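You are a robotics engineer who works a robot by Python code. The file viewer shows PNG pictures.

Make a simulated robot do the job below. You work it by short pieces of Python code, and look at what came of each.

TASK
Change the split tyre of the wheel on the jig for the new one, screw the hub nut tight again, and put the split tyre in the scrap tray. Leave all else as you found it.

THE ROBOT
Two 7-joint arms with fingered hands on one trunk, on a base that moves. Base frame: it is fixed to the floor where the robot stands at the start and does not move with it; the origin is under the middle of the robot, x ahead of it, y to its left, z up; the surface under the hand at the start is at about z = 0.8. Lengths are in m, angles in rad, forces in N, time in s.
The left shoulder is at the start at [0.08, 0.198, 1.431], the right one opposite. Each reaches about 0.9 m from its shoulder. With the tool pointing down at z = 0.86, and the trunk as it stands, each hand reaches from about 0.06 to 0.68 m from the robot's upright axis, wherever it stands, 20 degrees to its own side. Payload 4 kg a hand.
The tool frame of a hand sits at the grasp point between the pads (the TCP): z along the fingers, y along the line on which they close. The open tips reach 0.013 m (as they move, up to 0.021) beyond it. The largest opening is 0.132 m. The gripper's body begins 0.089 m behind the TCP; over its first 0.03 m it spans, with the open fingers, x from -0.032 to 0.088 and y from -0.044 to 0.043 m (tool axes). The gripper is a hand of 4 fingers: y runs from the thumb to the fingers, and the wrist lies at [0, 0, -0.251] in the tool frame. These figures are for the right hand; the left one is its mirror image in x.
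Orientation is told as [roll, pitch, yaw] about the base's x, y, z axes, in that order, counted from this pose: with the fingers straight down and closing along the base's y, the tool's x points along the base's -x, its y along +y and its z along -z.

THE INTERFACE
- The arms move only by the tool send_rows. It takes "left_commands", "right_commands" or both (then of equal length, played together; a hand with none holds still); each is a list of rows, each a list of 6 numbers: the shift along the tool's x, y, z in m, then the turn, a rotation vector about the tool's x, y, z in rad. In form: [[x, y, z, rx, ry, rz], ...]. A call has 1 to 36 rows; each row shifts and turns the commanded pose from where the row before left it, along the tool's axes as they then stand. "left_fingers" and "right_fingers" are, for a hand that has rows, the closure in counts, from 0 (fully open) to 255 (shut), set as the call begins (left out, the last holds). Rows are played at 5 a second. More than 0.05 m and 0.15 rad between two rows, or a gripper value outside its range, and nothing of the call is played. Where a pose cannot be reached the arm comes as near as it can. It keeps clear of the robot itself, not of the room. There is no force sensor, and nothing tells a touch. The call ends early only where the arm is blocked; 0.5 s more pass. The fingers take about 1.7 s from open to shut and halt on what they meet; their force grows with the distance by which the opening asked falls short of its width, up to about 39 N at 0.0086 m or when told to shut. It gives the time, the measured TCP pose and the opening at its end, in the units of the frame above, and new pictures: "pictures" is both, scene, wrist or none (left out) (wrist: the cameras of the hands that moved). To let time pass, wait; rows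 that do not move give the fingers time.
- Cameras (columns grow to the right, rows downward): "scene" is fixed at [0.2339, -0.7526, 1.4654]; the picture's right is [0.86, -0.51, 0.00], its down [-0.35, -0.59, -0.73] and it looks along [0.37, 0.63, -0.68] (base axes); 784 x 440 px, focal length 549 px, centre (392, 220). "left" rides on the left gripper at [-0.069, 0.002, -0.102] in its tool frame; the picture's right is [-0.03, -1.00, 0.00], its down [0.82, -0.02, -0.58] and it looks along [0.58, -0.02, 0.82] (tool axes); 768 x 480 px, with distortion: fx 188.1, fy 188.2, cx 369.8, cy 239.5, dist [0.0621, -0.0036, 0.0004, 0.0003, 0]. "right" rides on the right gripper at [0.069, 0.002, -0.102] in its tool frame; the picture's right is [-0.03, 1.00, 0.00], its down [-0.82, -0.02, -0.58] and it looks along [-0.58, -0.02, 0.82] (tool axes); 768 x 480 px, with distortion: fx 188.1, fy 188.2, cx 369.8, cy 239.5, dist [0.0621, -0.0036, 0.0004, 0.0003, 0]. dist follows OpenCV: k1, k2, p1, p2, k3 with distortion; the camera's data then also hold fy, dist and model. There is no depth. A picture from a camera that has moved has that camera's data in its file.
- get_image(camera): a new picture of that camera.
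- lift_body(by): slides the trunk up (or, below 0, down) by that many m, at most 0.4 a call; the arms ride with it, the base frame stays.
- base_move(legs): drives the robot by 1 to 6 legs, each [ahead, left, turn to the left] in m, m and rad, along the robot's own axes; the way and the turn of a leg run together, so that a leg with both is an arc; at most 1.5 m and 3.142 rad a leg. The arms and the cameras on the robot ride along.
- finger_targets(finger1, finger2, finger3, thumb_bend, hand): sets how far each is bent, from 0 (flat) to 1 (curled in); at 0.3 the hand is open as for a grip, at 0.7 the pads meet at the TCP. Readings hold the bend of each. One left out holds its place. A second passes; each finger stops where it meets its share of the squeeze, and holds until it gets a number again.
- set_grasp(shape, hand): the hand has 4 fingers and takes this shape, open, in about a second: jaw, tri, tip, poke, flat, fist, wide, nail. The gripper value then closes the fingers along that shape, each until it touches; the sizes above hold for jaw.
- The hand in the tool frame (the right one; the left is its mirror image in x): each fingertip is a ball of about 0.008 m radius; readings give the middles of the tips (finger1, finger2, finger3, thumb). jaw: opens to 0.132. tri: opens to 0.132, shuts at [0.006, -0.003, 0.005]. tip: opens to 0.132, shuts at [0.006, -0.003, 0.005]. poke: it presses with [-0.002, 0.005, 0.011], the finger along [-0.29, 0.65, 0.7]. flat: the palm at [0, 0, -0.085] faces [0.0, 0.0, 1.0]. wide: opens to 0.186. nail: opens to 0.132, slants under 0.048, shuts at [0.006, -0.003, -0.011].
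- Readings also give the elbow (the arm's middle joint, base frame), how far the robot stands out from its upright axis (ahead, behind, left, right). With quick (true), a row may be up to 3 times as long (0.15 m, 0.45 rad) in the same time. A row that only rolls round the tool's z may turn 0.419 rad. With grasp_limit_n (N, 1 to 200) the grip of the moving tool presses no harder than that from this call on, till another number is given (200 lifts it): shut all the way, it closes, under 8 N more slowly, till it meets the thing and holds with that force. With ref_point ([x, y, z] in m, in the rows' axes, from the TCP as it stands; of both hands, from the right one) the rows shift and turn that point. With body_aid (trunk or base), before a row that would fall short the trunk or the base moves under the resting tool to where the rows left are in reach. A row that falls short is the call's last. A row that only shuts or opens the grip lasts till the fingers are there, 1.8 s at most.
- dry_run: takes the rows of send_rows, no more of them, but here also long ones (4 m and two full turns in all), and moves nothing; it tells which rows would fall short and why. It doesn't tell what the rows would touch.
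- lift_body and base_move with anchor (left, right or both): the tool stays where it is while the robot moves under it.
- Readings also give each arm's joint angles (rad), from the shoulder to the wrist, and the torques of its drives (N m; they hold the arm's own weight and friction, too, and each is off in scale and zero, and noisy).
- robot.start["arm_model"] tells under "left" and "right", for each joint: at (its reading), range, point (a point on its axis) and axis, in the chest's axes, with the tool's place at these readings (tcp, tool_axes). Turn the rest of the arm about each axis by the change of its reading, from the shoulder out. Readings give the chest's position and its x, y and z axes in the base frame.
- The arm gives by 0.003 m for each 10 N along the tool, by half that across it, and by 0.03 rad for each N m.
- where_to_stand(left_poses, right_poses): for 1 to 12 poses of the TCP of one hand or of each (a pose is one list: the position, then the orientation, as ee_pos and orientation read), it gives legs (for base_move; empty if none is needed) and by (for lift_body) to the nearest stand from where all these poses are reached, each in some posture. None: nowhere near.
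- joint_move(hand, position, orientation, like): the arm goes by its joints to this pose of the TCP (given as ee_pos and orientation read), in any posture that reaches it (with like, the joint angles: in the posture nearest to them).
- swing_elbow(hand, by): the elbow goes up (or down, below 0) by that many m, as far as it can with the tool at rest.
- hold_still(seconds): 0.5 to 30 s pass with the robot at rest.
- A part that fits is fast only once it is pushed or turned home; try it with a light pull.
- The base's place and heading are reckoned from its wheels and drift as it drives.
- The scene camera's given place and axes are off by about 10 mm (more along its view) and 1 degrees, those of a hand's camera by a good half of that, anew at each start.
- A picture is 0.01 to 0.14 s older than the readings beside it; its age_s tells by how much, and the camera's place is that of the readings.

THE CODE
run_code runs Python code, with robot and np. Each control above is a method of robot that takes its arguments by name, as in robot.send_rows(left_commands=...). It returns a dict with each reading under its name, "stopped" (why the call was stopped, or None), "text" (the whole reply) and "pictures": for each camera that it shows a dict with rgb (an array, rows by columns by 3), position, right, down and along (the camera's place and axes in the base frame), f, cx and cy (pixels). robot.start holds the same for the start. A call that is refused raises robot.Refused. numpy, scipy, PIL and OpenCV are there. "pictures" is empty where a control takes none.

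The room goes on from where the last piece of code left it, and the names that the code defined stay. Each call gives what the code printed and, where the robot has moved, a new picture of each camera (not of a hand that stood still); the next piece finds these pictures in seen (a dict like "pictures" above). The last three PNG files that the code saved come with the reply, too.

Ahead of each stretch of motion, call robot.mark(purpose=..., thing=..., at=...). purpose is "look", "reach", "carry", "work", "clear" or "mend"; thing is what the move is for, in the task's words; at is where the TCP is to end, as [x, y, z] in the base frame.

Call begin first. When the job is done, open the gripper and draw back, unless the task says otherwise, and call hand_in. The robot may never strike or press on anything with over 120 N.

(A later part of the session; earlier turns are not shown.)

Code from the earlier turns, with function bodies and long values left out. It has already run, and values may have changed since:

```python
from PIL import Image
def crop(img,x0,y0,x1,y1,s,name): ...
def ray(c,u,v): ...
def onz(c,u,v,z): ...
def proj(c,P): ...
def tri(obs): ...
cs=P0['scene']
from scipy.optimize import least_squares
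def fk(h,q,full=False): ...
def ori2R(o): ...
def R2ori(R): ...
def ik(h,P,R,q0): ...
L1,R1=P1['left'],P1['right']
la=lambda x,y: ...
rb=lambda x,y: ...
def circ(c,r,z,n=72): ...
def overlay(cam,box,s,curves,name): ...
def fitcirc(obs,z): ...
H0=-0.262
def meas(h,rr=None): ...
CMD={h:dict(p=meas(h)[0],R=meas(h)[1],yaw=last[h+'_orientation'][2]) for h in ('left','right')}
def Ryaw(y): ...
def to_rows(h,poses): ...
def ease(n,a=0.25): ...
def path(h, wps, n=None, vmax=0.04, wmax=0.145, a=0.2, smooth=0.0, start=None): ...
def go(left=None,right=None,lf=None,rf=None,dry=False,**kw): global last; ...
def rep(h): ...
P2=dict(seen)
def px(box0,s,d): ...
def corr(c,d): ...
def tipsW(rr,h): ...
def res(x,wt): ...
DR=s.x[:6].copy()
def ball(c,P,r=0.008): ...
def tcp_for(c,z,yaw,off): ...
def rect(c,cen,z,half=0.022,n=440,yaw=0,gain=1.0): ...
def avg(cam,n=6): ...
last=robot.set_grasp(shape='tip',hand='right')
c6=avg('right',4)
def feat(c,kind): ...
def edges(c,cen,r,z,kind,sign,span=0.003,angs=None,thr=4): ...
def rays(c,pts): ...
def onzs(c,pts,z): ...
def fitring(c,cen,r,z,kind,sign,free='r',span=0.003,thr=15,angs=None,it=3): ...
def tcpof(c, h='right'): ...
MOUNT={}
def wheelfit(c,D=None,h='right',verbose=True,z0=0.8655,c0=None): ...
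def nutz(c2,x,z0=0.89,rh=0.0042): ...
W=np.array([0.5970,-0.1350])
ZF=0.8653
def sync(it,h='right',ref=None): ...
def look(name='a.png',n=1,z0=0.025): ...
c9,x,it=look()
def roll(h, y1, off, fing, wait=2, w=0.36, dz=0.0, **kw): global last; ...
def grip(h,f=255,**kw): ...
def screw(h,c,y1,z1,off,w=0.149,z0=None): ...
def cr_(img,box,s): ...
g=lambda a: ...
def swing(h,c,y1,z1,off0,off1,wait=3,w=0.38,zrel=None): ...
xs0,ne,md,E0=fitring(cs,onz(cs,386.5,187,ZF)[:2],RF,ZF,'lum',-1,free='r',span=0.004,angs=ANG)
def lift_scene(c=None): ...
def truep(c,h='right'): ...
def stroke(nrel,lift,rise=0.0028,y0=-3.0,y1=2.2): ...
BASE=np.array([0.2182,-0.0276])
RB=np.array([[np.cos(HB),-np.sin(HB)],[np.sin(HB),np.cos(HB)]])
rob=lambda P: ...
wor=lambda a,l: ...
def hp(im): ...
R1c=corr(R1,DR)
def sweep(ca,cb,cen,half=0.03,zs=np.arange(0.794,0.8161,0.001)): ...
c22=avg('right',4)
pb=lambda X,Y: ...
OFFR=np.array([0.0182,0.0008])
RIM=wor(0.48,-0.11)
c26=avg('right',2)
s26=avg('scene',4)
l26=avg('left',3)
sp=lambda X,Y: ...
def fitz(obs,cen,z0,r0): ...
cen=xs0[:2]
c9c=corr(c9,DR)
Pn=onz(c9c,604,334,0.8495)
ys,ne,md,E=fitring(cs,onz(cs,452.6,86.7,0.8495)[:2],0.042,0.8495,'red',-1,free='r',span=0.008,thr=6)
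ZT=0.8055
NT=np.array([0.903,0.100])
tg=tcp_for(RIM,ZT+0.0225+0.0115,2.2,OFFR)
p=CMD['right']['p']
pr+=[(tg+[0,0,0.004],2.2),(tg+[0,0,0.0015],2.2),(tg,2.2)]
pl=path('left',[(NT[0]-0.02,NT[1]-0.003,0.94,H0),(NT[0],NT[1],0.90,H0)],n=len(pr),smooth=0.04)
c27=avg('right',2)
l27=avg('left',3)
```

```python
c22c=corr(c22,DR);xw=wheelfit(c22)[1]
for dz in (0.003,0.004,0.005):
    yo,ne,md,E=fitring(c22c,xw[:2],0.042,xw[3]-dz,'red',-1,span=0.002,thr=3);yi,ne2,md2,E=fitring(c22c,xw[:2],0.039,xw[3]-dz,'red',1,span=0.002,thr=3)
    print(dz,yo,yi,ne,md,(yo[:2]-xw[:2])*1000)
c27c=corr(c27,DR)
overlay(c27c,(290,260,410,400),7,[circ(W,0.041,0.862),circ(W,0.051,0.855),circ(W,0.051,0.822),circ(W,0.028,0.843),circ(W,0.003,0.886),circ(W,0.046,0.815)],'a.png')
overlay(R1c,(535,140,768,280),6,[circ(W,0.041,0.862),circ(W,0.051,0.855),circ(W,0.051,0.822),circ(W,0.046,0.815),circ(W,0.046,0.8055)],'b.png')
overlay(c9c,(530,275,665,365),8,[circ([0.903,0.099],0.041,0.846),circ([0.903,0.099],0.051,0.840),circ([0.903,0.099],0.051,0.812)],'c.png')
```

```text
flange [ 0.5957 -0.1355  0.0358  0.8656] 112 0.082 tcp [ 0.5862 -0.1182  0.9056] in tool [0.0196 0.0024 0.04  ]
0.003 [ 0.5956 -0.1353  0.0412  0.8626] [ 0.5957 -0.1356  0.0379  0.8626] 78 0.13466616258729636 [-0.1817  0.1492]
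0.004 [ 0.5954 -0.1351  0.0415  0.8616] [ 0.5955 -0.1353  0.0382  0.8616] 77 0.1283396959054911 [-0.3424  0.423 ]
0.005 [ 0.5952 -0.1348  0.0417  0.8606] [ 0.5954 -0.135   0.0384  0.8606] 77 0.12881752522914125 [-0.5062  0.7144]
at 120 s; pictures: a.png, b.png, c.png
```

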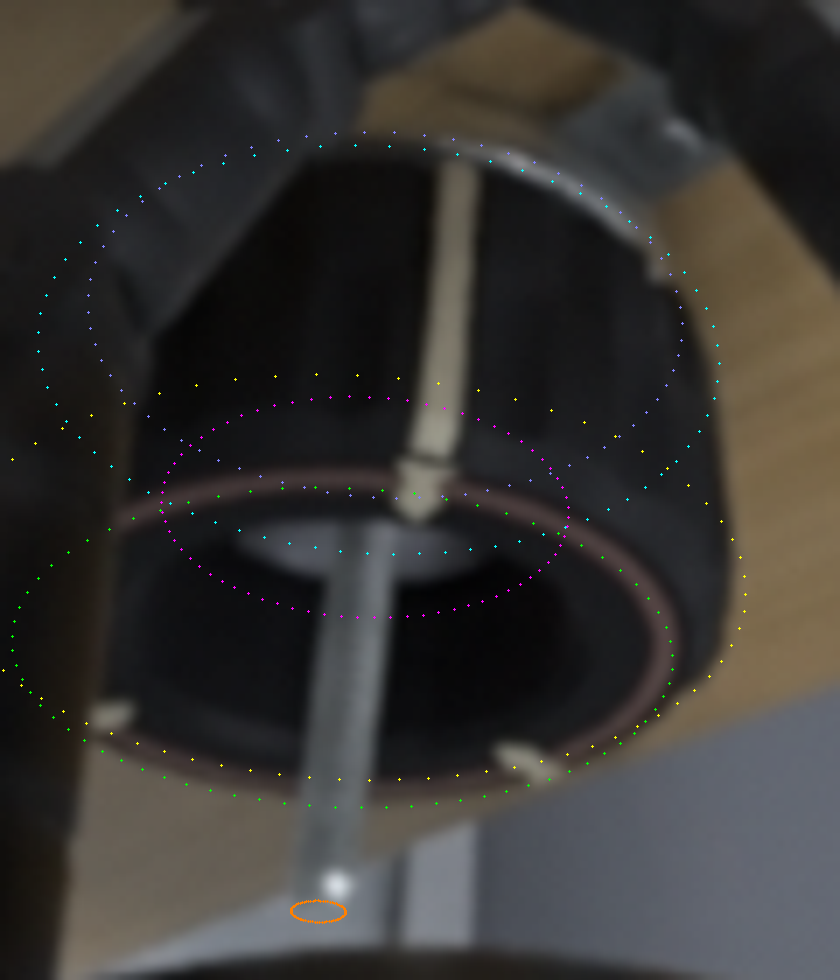

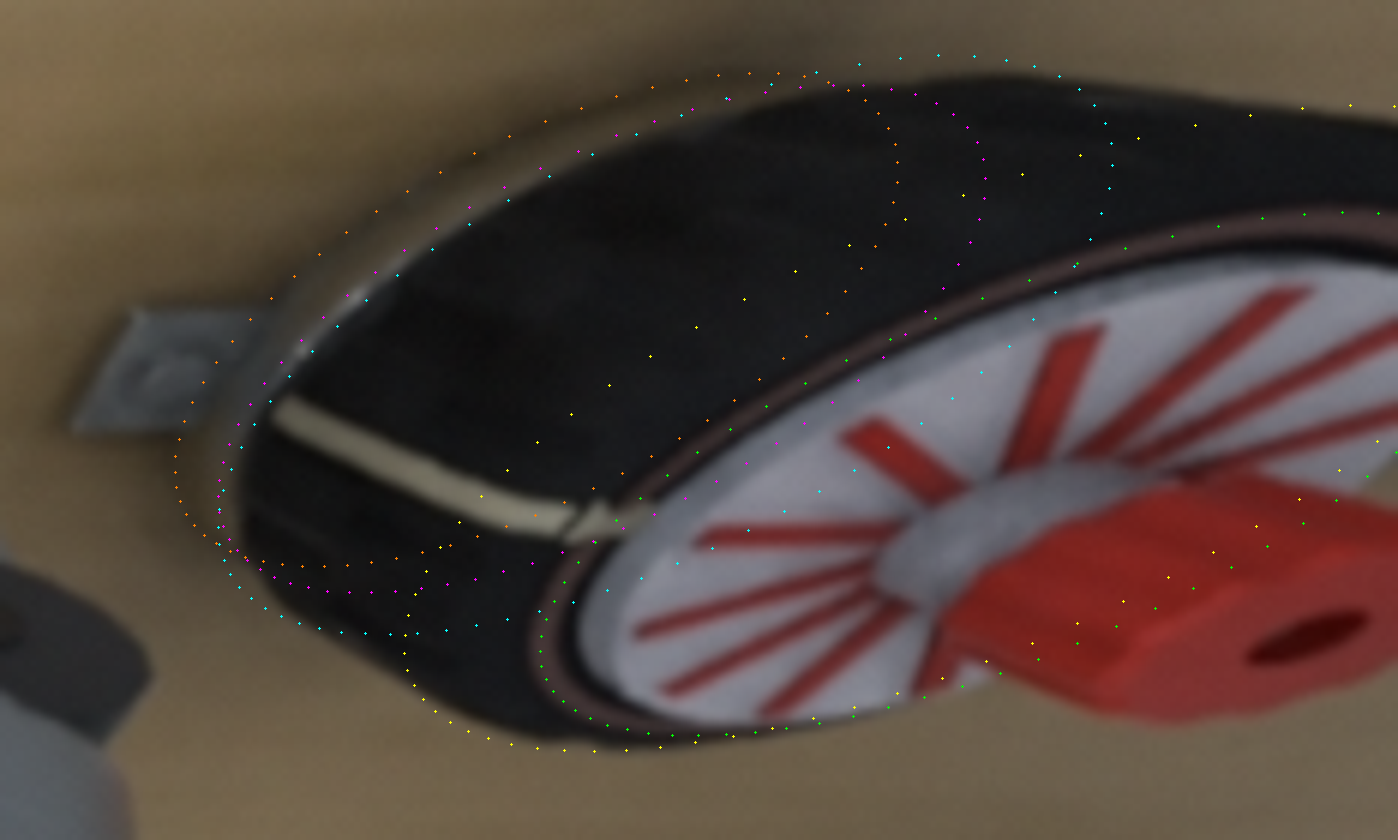

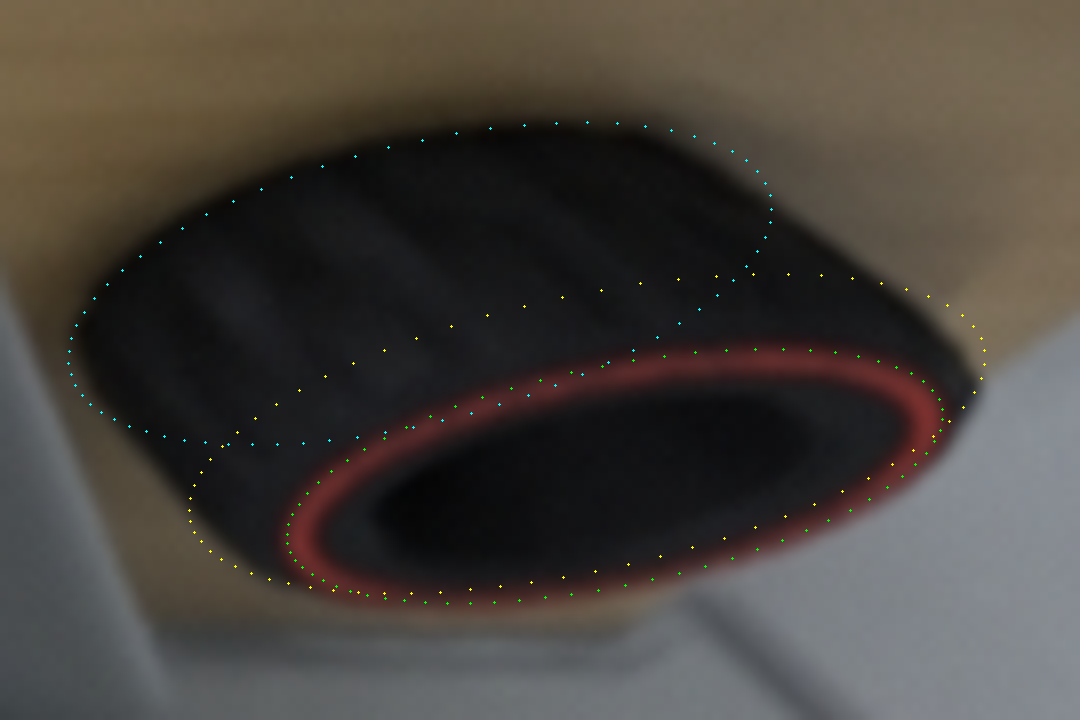

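```python
MOUNT['left']=(np.array([-0.069,0.002,-0.102]),MOUNT['left'][1])
OL=px((385,80),7,{0:(366,552),-1:(435,410),-2:(565,292),-3:(720,243),-4:(850,288),-5:(905,400),6:(878,546),4:(665,760),3:(540,788),2:(437,760),1:(372,678),'h':(708,597)})
def tipsC(c,h,T):
    p,R=tcpof(c,h);return p+np.array(T)@R.T
TR=np.array([[0.018,0.074,0.005],[-0.018,0.074,0.005],[-0.018,-0.074,0.005],[0.018,-0.074,0.005]]);TL=TR*[-1,1,1]
def showtips(c,h,T,D,name):
    c2=corr(c,D);B=np.vstack([ball(c2,t,0.007) for t in tipsC(c,h,T)])
    ims=[]
    for box in [(205,170,295,280),(440,170,530,280)]:
        overlay(dict(c2,rgb=np.clip(c['rgb']*1.5,0,255).astype(np.uint8)),box,7,[B],name);ims.append(np.array(Image.open(name)))
    Image.fromarray(np.hstack(ims)).save(name)
showtips(c6,'right',TR,DR,'a.png')
def resL(d):
    c2=corr(L1,d);out=[]
    for k,uv in OL.items():
        P=[*W,0.8896] if k=='h' else [W[0]+0.0334*np.cos(1.3076+k*np.pi/6),W[1]+0.0334*np.sin(1.3076+k*np.pi/6),ZF]
        out+=list((proj(c2,P)[0]-uv)/0.5)
    return np.r_[out,d[:3]/0.004,d[3:]/0.008]
s=least_squares(resL,np.zeros(6));DL=s.x;print(DL,np.sqrt(np.mean(s.fun**2)))
showtips(L1,'left',TL,DL,'b.png')
```

```text
[ 0.0029  0.0049  0.0034 -0.0037 -0.0068  0.01  ] 0.4988838461781517
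at 120 s; pictures: a.png, b.png
```

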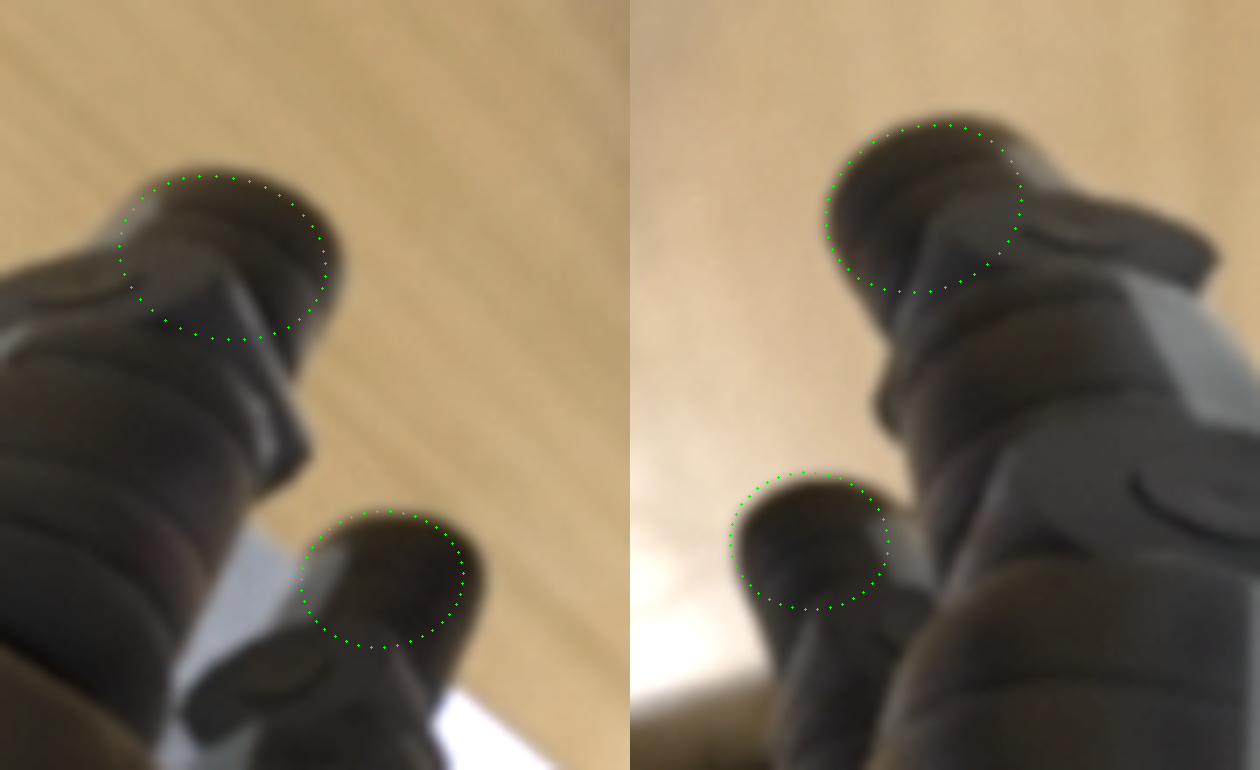

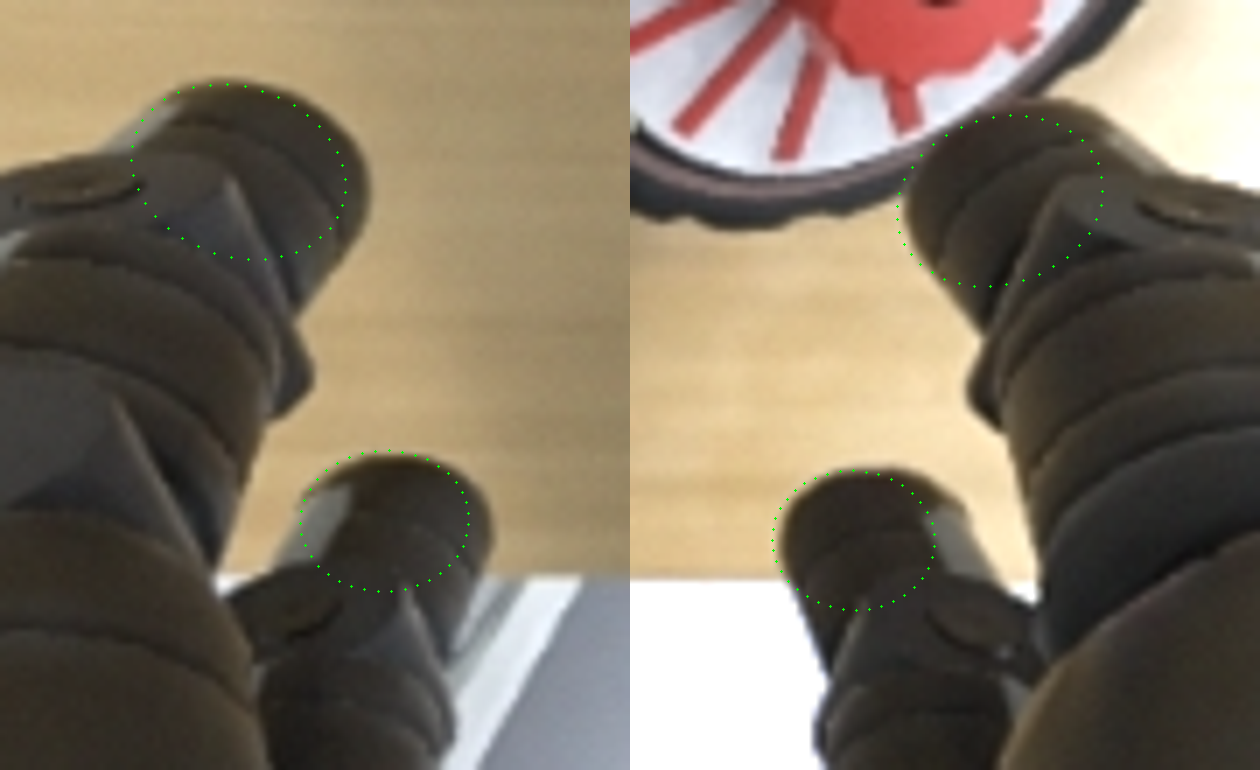

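```python
RO,RI=0.0413,0.0380
def ringfit(c,h,c0,z0,thr=5,verbose=True,angs=None):
    c2=corr(c,DL if h=='left' else DR)
    x=np.array([c0[0],c0[1],z0])
    y,ne,md,E=fitring(c2,c0,RO,z0,'red',-1,free='r',span=0.007,thr=thr,angs=angs);x[:2]=y[:2]
    for k in range(3):
        Eo=edges(c2,x[:2],RO,x[2],'red',-1,0.0025,angs,thr);Ei=edges(c2,x[:2],RI,x[2],'red',1,0.0025,angs,thr)
        f=lambda v:np.r_[np.linalg.norm(onzs(c2,Eo,v[2])[:,:2]-v[:2],axis=1)-RO,np.linalg.norm(onzs(c2,Ei,v[2])[:,:2]-v[:2],axis=1)-RI]*1000
        s=least_squares(f,x,loss='cauchy',f_scale=0.2,x_scale=1e-3);x=s.x
    p,R=tcpof(c,h);it=R.T@(x-p)
    if verbose: print(h,'ring',x,len(Eo),len(Ei),np.median(np.abs(s.fun)).round(3),'tcp',p,'in tool',it)
    return x,it
xn,itn=ringfit(l27,'left',NT,0.8465)
xo,ito=ringfit(c22,'right',W,0.862,thr=3)
RIMTCP=truep(c27)
CMD['right']['p']=RIMTCP.copy();p=RIMTCP
CMD['left']['p']=truep(l27,'left')
NT=xn[:2].copy()
tgl=np.r_[NT,xn[2]-0.015]
tgr=np.r_[0.5965,-0.1353,0.847]
pr=[(p,2.2)]*3+path('right',[(p[0],p[1],0.912,2.2),(tgr[0],tgr[1],0.918,2.2),(*tgr,2.2)],vmax=0.026,smooth=0.03)
pl=path('left',[(tgl[0],tgl[1],0.88,H0),(*tgl,H0)],n=10,smooth=0.01)
go(pl,pr,dry=True)
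```

```text
left ring [0.9083 0.1018 0.8438] 120 120 0.178 tcp [0.905  0.0973 0.8978] in tool [-0.0022  0.0053  0.054 ]
right ring [ 0.5956 -0.1353  0.8622] 87 109 0.203 tcp [ 0.5862 -0.1182  0.9056] in tool [0.0194 0.0024 0.0434]
every row is in reach
left fingertips at the last pose, as now bent (base frame): [[0.944, 0.169, 0.824], [0.909, 0.178, 0.824], [0.871, 0.036, 0.825], [0.906, 0.026, 0.825]]
right fingertips at the last pose, as now bent (base frame): [[0.594, -0.16, 0.843], [0.581, -0.125, 0.843], [0.589, -0.119, 0.843], [0.618, -0.143, 0.843]]
at 120 s; pictures: scene
```

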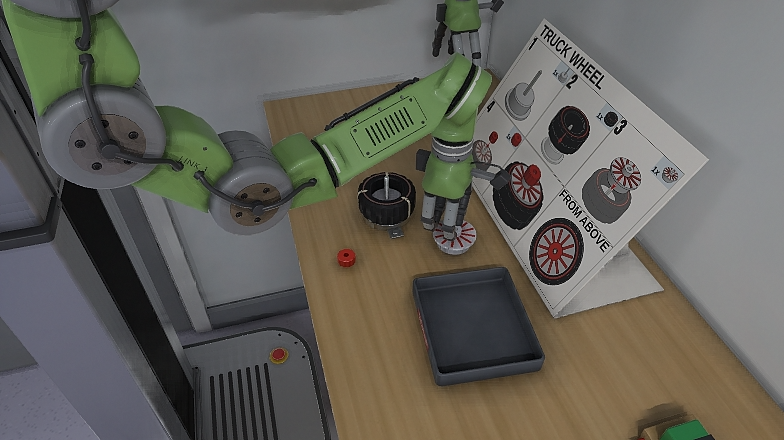

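```python
print(len(pr))
robot.mark(purpose="reach",thing="split tyre",at=list(tgr))
go(pl,pr,rf=0)
c28=avg('right',2);l28=avg('left',2)
xo,ito=ringfit(c28,'right',W,0.862,thr=3);xn,itn=ringfit(l28,'left',NT,0.845)
print(last['right_fingertips'])
crop(c28['rgb'],240,130,490,330,4,'a.png');crop(l28['rgb'],240,130,490,330,4,'b.png')
```

```text
14
t=122.7 left p=[0.9086 0.1018 0.8284] err_mm=[ 0.3  0.  -0.4] yaw=-0.262 rot_err=[-0.001  0.001  0.001] gap=0.1317 q=[ 0.19  0.7   0.32  0.41  2.62  1.7  -2.28] tq=[2.16, 17.15, 12.13, 4.51, 0.09, -0.18, -0.05]
t=122.7 right p=[ 0.5967 -0.1385  0.8462] err_mm=[ 0.2 -3.2 -0.8] yaw=2.200 rot_err=[ 0.     0.    -0.001] gap=0.1314 q=[-0.54 -0.29  0.79  1.32  0.83 -2.29 -2.66] tq=[-0.07, 8.85, 11.77, 6.86, -0.11, 0.19, -0.08]
right ring [ 0.595  -0.1365  0.8613] 90 115 0.183 tcp [ 0.5969 -0.1375  0.8473] in tool [-0.002   0.0009 -0.0139]
left ring [0.909  0.1015 0.8433] 120 120 0.18 tcp [0.9084 0.102  0.8276] in tool [-0.0007 -0.0002 -0.0157]
[[0.0183, 0.0738, 0.0048], [-0.0185, 0.0744, 0.005], [-0.0177, -0.0734, 0.0053], [0.018, -0.0737, 0.0053]]
at 123 s; pictures: scene, right, left, a.png, b.png
```

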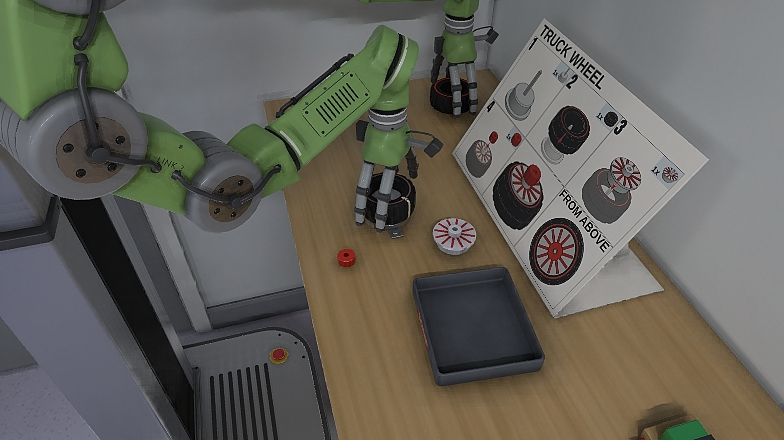

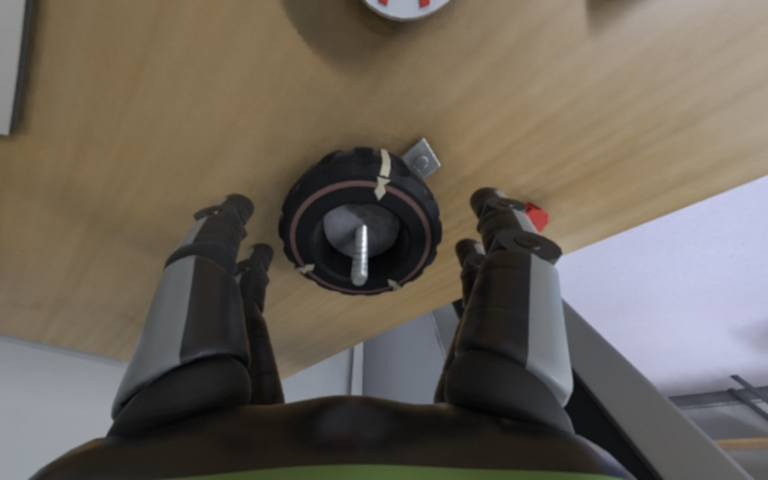

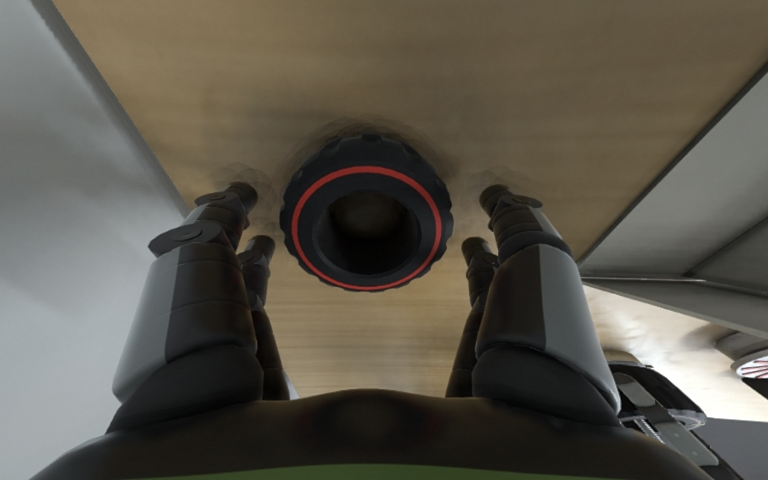

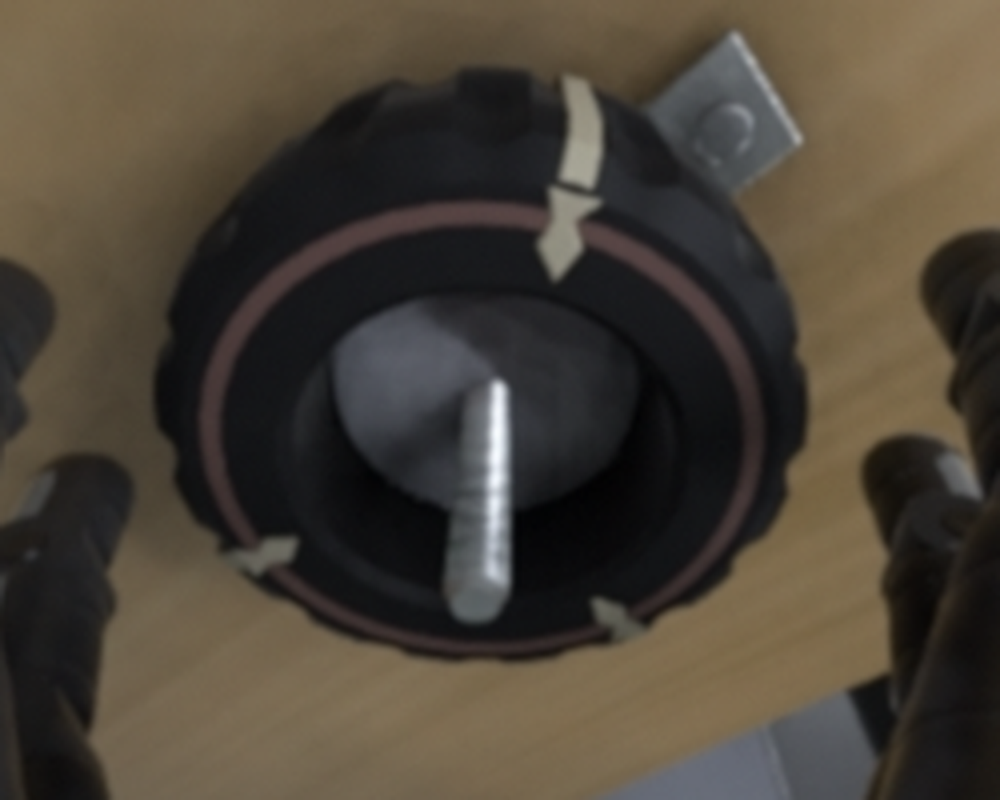

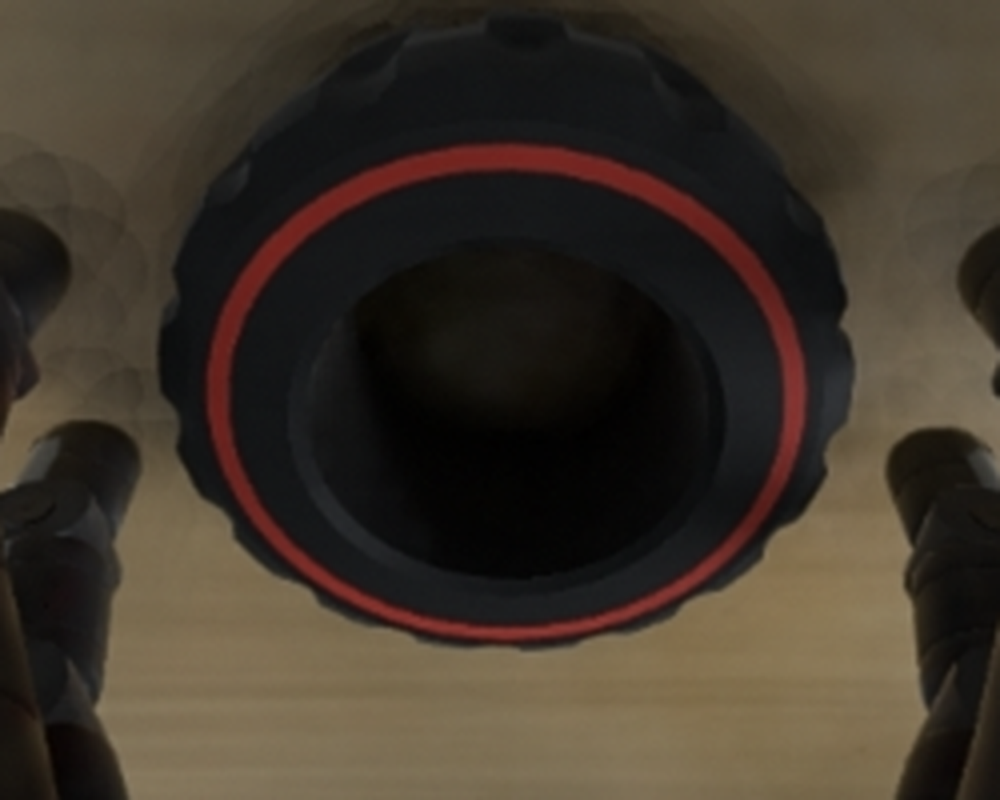

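```python
pR=CMD['right']['p']+CMD['right']['R']@np.array([-0.0018,0,0])
CMD['right']['p']=CMD['right']['p']; 
go([(CMD['left']['p'].copy(),H0)]*7,[(pR,2.2)]*7,lf=255,rf=255,grasp_limit_n=18)
print(last['right_fingertips'],last['left_fingertips'])
c29=avg('right',2);xo,ito=ringfit(c29,'right',W,0.862,thr=3)
robot.mark(purpose="carry",thing="split tyre",at=[*wor(0.447,-0.277),0.838])
go(right=[(pR+[0,0,d],2.2) for d in (0.001,0.004,0.008,0.013,0.017,0.02)])
c30=avg('right',2);xo,ito=ringfit(c30,'right',W,0.882,thr=3);print(last['right_fingertips'],last['left_fingertips'])
crop(c30['rgb'],240,130,490,330,4,'a.png');crop(avg('scene',3)['rgb'],335,140,445,250,8,'b.png')
```

```text
t=125.3 left p=[0.907  0.1013 0.8282] err_mm=[-1.3 -0.5 -0.6] yaw=-0.262 rot_err=[-0.001  0.001  0.001] gap=0.0865 q=[ 0.19  0.69  0.33  0.41  2.62  1.71 -2.28] tq=[2.27, 17.1, 12.43, 4.88, 0.09, -0.18, -0.02]
t=125.3 right p=[ 0.5957 -0.1364  0.846 ] err_mm=[ 0.3 -2.6 -1. ] yaw=2.200 rot_err=[ 0.001 -0.002 -0.001] gap=0.0863 q=[-0.55 -0.3   0.8   1.32  0.83 -2.28 -2.65] tq=[-0.39, 10.06, 11.61, 6.4, -0.07, 0.23, -0.06]
[[0.0188, 0.0505, 0.0052], [-0.0183, 0.0489, 0.0056], [-0.0184, -0.0533, 0.006], [0.0176, -0.0528, 0.0049]] [[-0.018, 0.0502, 0.0053], [0.0177, 0.0497, 0.0053], [0.0182, -0.0523, 0.0052], [-0.0187, -0.052, 0.005]]
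right ring [ 0.596  -0.1349  0.8606] 97 115 0.187 tcp [ 0.5953 -0.135   0.8462] in tool [ 0.0003 -0.0006 -0.0145]
t=126.9 right p=[ 0.5958 -0.1349  0.8663] err_mm=[ 0.4 -1.1 -0.7] yaw=2.200 rot_err=[-0.    -0.003 -0.001] gap=0.0858 q=[-0.55 -0.32  0.86  1.32  0.88 -2.36 -2.59] tq=[-0.63, 9.53, 12.28, 6.17, 0.06, 0.01, 0.02]
right ring [ 0.5975 -0.1325  0.881 ] 96 114 0.187 tcp [ 0.5968 -0.1326  0.8666] in tool [ 0.0003 -0.0006 -0.0144]
[[0.0188, 0.0505, 0.0052], [-0.0183, 0.0489, 0.0056], [-0.0184, -0.0533, 0.006], [0.0189, -0.0527, 0.0053]] [[-0.018, 0.0502, 0.0053], [0.0177, 0.0497, 0.0053], [0.0182, -0.0523, 0.0052], [-0.0187, -0.052, 0.005]]
at 127 s; pictures: scene, right, left, a.png, b.png
```

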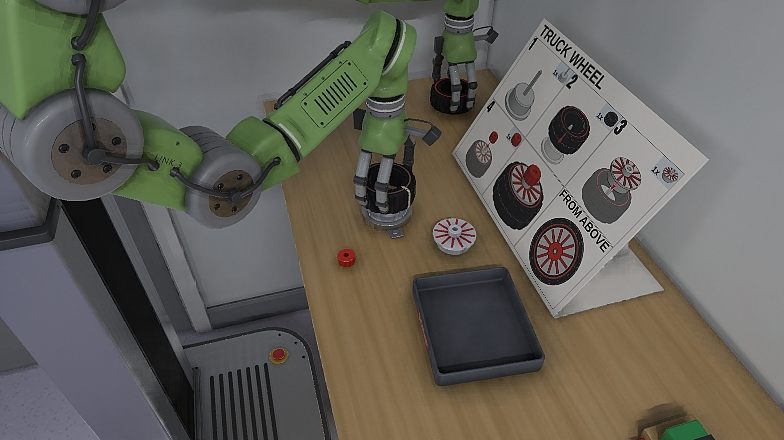

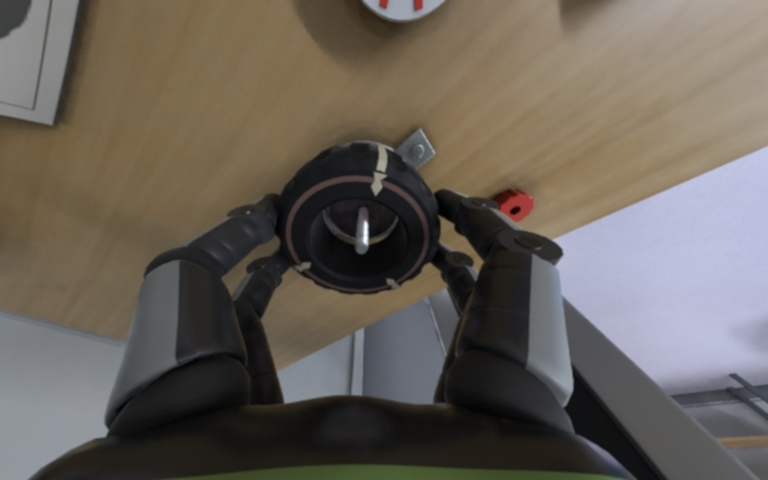

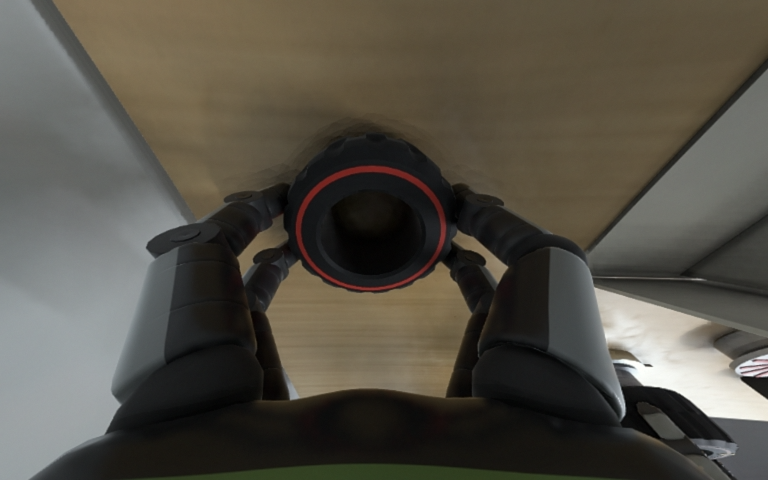

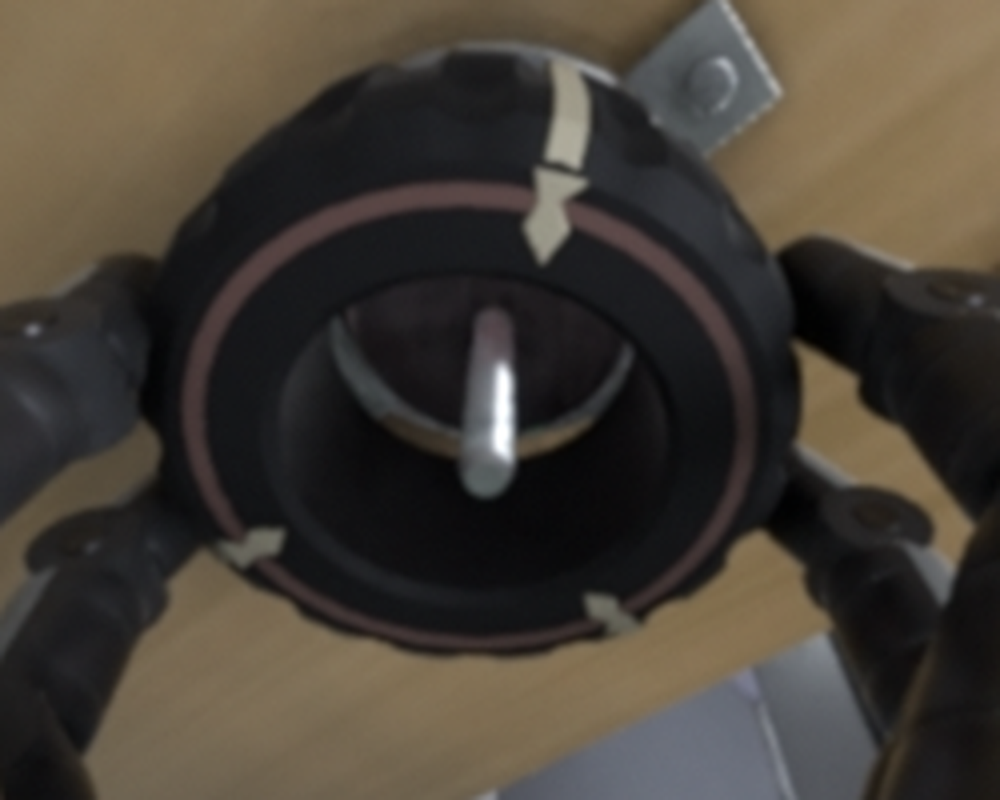

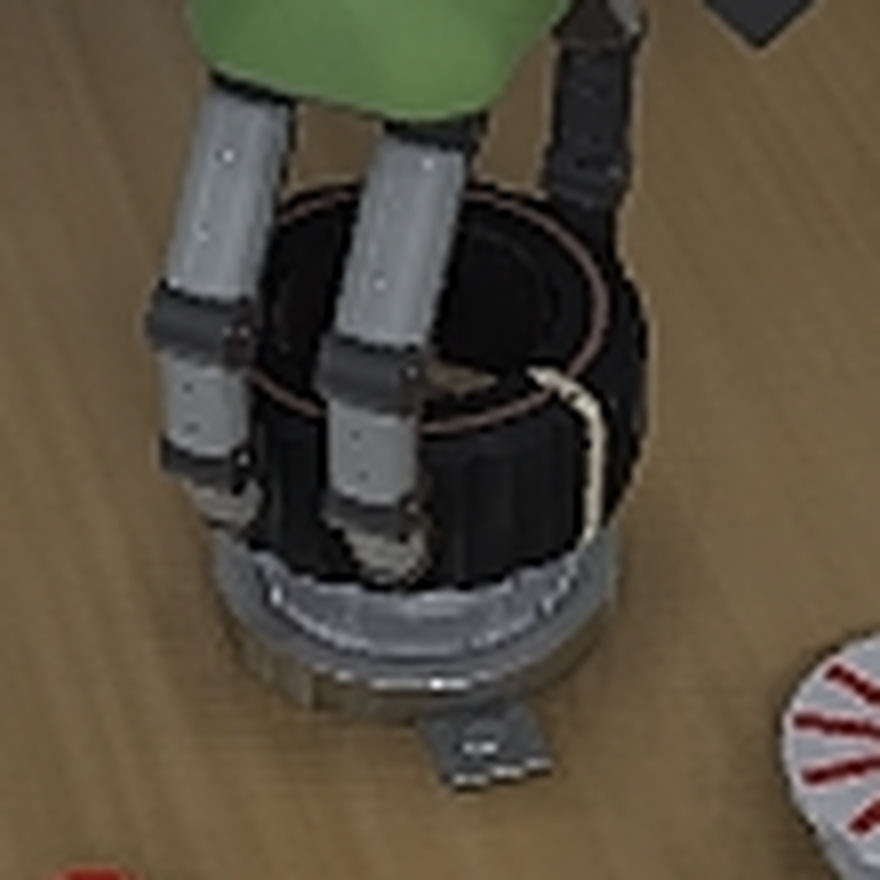

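```python
csx=dict(cs);csx['position']=cs['position']+np.r_[W-xs0[:2],0]
cor=[]
for a,b in [((293,199),(435.5,379)),((454,207),(413.5,277)),((421,295),(506,267.5)),((308,290),(543.5,360))]:
    P,e=tri([(R1c,*a),(csx,*b)]);print(rob(P),P[2],e);cor.append(P)
TRAY=np.mean(cor,0)[:2];print(rob(TRAY))
p=CMD['right']['p']
for yw in (2.0,1.85):
    pr=path('right',[(p[0],p[1],0.935,2.2),(TRAY[0],TRAY[1],0.935,yw),(TRAY[0],TRAY[1],0.836,yw)],vmax=0.03,smooth=0.03)
    go(right=pr,dry=True)
crop(R1['rgb'],280,175,470,310,6,'a.png')
```

```text
[ 0.3665 -0.3511] 0.8307044916829228 [np.float64(0.0023832972627821705), np.float64(0.0023832972627820786)]
[ 0.384  -0.1866] 0.8360319797181002 [np.float64(0.0036176018951441947), np.float64(0.0036176018951442354)]
[ 0.5326 -0.1989] 0.8265194982407592 [np.float64(0.0023248340631628088), np.float64(0.0023248340631629298)]
[ 0.5095 -0.3658] 0.8310266393408906 [np.float64(0.001748259054835887), np.float64(0.001748259054835992)]
[ 0.4481 -0.2756]
right hand would fall short: row 16, 17 (row 16: joint 7 at its end (1 is at the shoulder); short by 0.004 m and 0.0 rad; another posture of the arm reaches the last pose; with body_aid the robot looks for a place from which the rows are in reach)
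right fingertips at the last pose, as now bent (base frame): [[0.538, -0.449, 0.831], [0.524, -0.416, 0.831], [0.618, -0.374, 0.831], [0.633, -0.408, 0.831]]
every row is in reach
right fingertips at the last pose, as now bent (base frame): [[0.533, -0.443, 0.831], [0.525, -0.408, 0.831], [0.624, -0.38, 0.831], [0.633, -0.416, 0.831]]
at 127 s; pictures: scene, a.png
```

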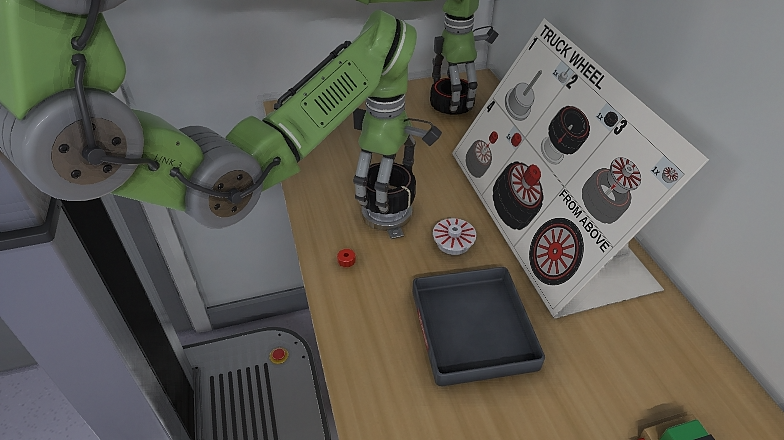

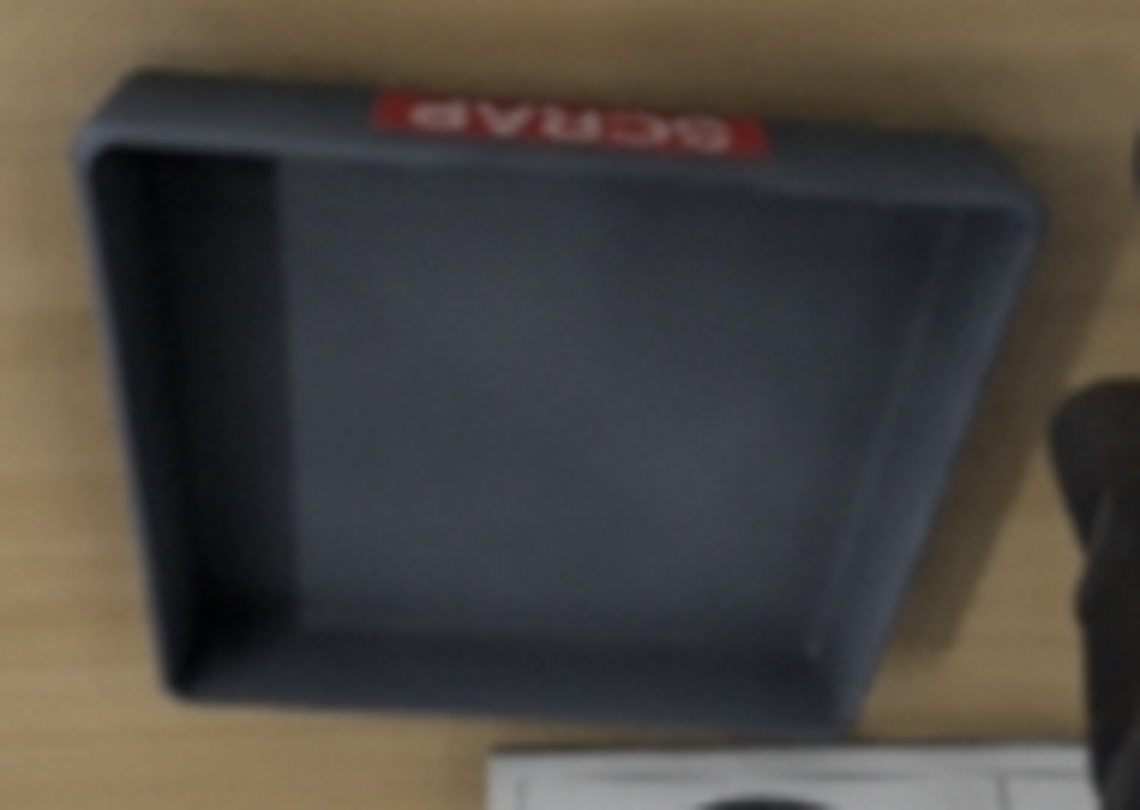

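```python
o,d=ray(csx,544.5,18.5);n=RB@np.array([0,1.]);t=(0.134-(o[:2]-BASE)@n)/(d[:2]@n);P=o+t*d;print('board top left',rob(P),P[2])
CMD['right']['p']=truep(c30);p=CMD['right']['p']
l30=avg('left',2);xn,itn=ringfit(l30,'left',NT,0.845)
CMD['left']['p']=truep(l30,'left');q=CMD['left']['p']
zt=ZT+0.003+0.0415-0.0144
pr=path('right',[(p[0],p[1],0.945,2.2),(TRAY[0],TRAY[1],0.935,1.85),(TRAY[0],TRAY[1],zt+0.008,1.85)],vmax=0.028,smooth=0.028)
pr+=[(np.r_[TRAY,zt+d],1.85) for d in (0.004,0.0015,0)]
tl=np.r_[W,0.93]-Ryaw(H0)@np.r_[itn[:2],0]
pl=path('left',[(q[0],q[1],0.93,H0),(*wor(0.49,0.22),0.945,H0),(tl[0],tl[1],0.935,H0)],n=len(pr)+1,smooth=0.05,a=0.3)
print(len(pr),np.array([np.linalg.norm(a[0]-b[0]) for a,b in zip(pl,pr)]).round(2))
print([ (np.linalg.norm(a[0][:2]-W).round(3),a[0][2].round(3)) for a in pr[:8]])
go(pl,pr,dry=True)
```

```text
board top left [0.7202 0.134 ] 1.0649734003230358
left ring [0.9085 0.0998 0.8425] 120 120 0.178 tcp [0.9086 0.1022 0.8265] in tool [-0.0006 -0.0024 -0.016 ]
21 [0.39 0.39 0.39 0.4  0.41 0.42 0.42 0.42 0.42 0.42 0.42 0.43 0.43 0.42 0.4  0.38 0.35 0.34 0.32 0.31 0.3 ]
[(np.float64(0.001), np.float64(0.874)), (np.float64(0.001), np.float64(0.89)), (np.float64(0.001), np.float64(0.913)), (np.float64(0.007), np.float64(0.939)), (np.float64(0.034), np.float64(0.944)), (np.float64(0.061), np.float64(0.943)), (np.float64(0.089), np.float64(0.942)), (np.float64(0.117), np.float64(0.941))]
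every row is in reach
left fingertips at the last pose, as now bent (base frame): [[0.626, -0.088, 0.933], [0.591, -0.078, 0.933], [0.565, -0.177, 0.933], [0.601, -0.187, 0.933]]
right fingertips at the last pose, as now bent (base frame): [[0.533, -0.443, 0.831], [0.524, -0.408, 0.831], [0.623, -0.38, 0.831], [0.632, -0.416, 0.831]]
at 127 s; pictures: scene
```

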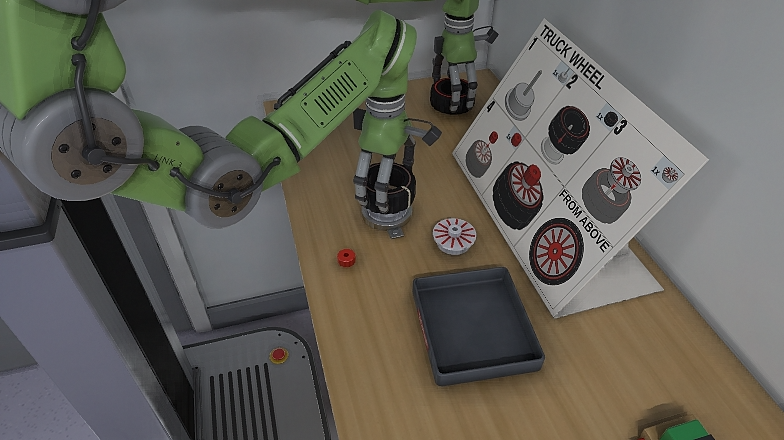

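```python
robot.mark(purpose="carry",thing="split tyre to the scrap tray",at=[*TRAY,zt])
go(pl,pr)
c31=avg('right',2);l31=avg('left',4)
xo,ito=ringfit(c31,'right',TRAY,0.85,thr=3);xn,itn=ringfit(l31,'left',W,0.951)
print(last['right_fingertips'],last['left_fingertips'])
crop(c31['rgb'],200,90,530,350,3,'a.png');crop(l31['rgb'],270,110,470,310,5,'b.png')
```

```text
t=132.5 left p=[ 0.5981 -0.1304  0.9381] err_mm=[1.  2.2 3.1] yaw=-0.262 rot_err=[0.001 0.001 0.001] gap=0.0852 q=[-0.56 -0.51  1.42  1.02  2.16  2.49 -1.99] tq=[2.3, 6.98, 12.6, 5.46, 0.02, -0.14, -0.04]
t=132.5 right p=[ 0.576  -0.4124  0.836 ] err_mm=[-2.9 -1.8  0.4] yaw=1.850 rot_err=[ 0.     0.003 -0.003] gap=0.0857 q=[ 0.21 -0.22  0.69  1.37  0.86 -2.33 -3.03] tq=[0.18, 10.14, 11.39, 6.6, 0.03, 0.1, -0.04]
right ring [ 0.5766 -0.4115  0.852 ] 118 116 0.222 tcp [ 0.5758 -0.4114  0.8374] in tool [ 0.0003 -0.0007 -0.0146]
left ring [ 0.5967 -0.1332  0.9546] 120 120 0.182 tcp [ 0.5966 -0.1308  0.9386] in tool [-0.0007 -0.0023 -0.0161]
[[0.0188, 0.0505, 0.0052], [-0.0183, 0.0489, 0.0056], [-0.0184, -0.0533, 0.006], [0.0189, -0.0527, 0.0053]] [[-0.018, 0.0502, 0.0053], [0.0177, 0.0497, 0.0053], [0.0182, -0.0523, 0.0052], [-0.0181, -0.0528, 0.006]]
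at 133 s; pictures: scene, right, left, a.png, b.png
```

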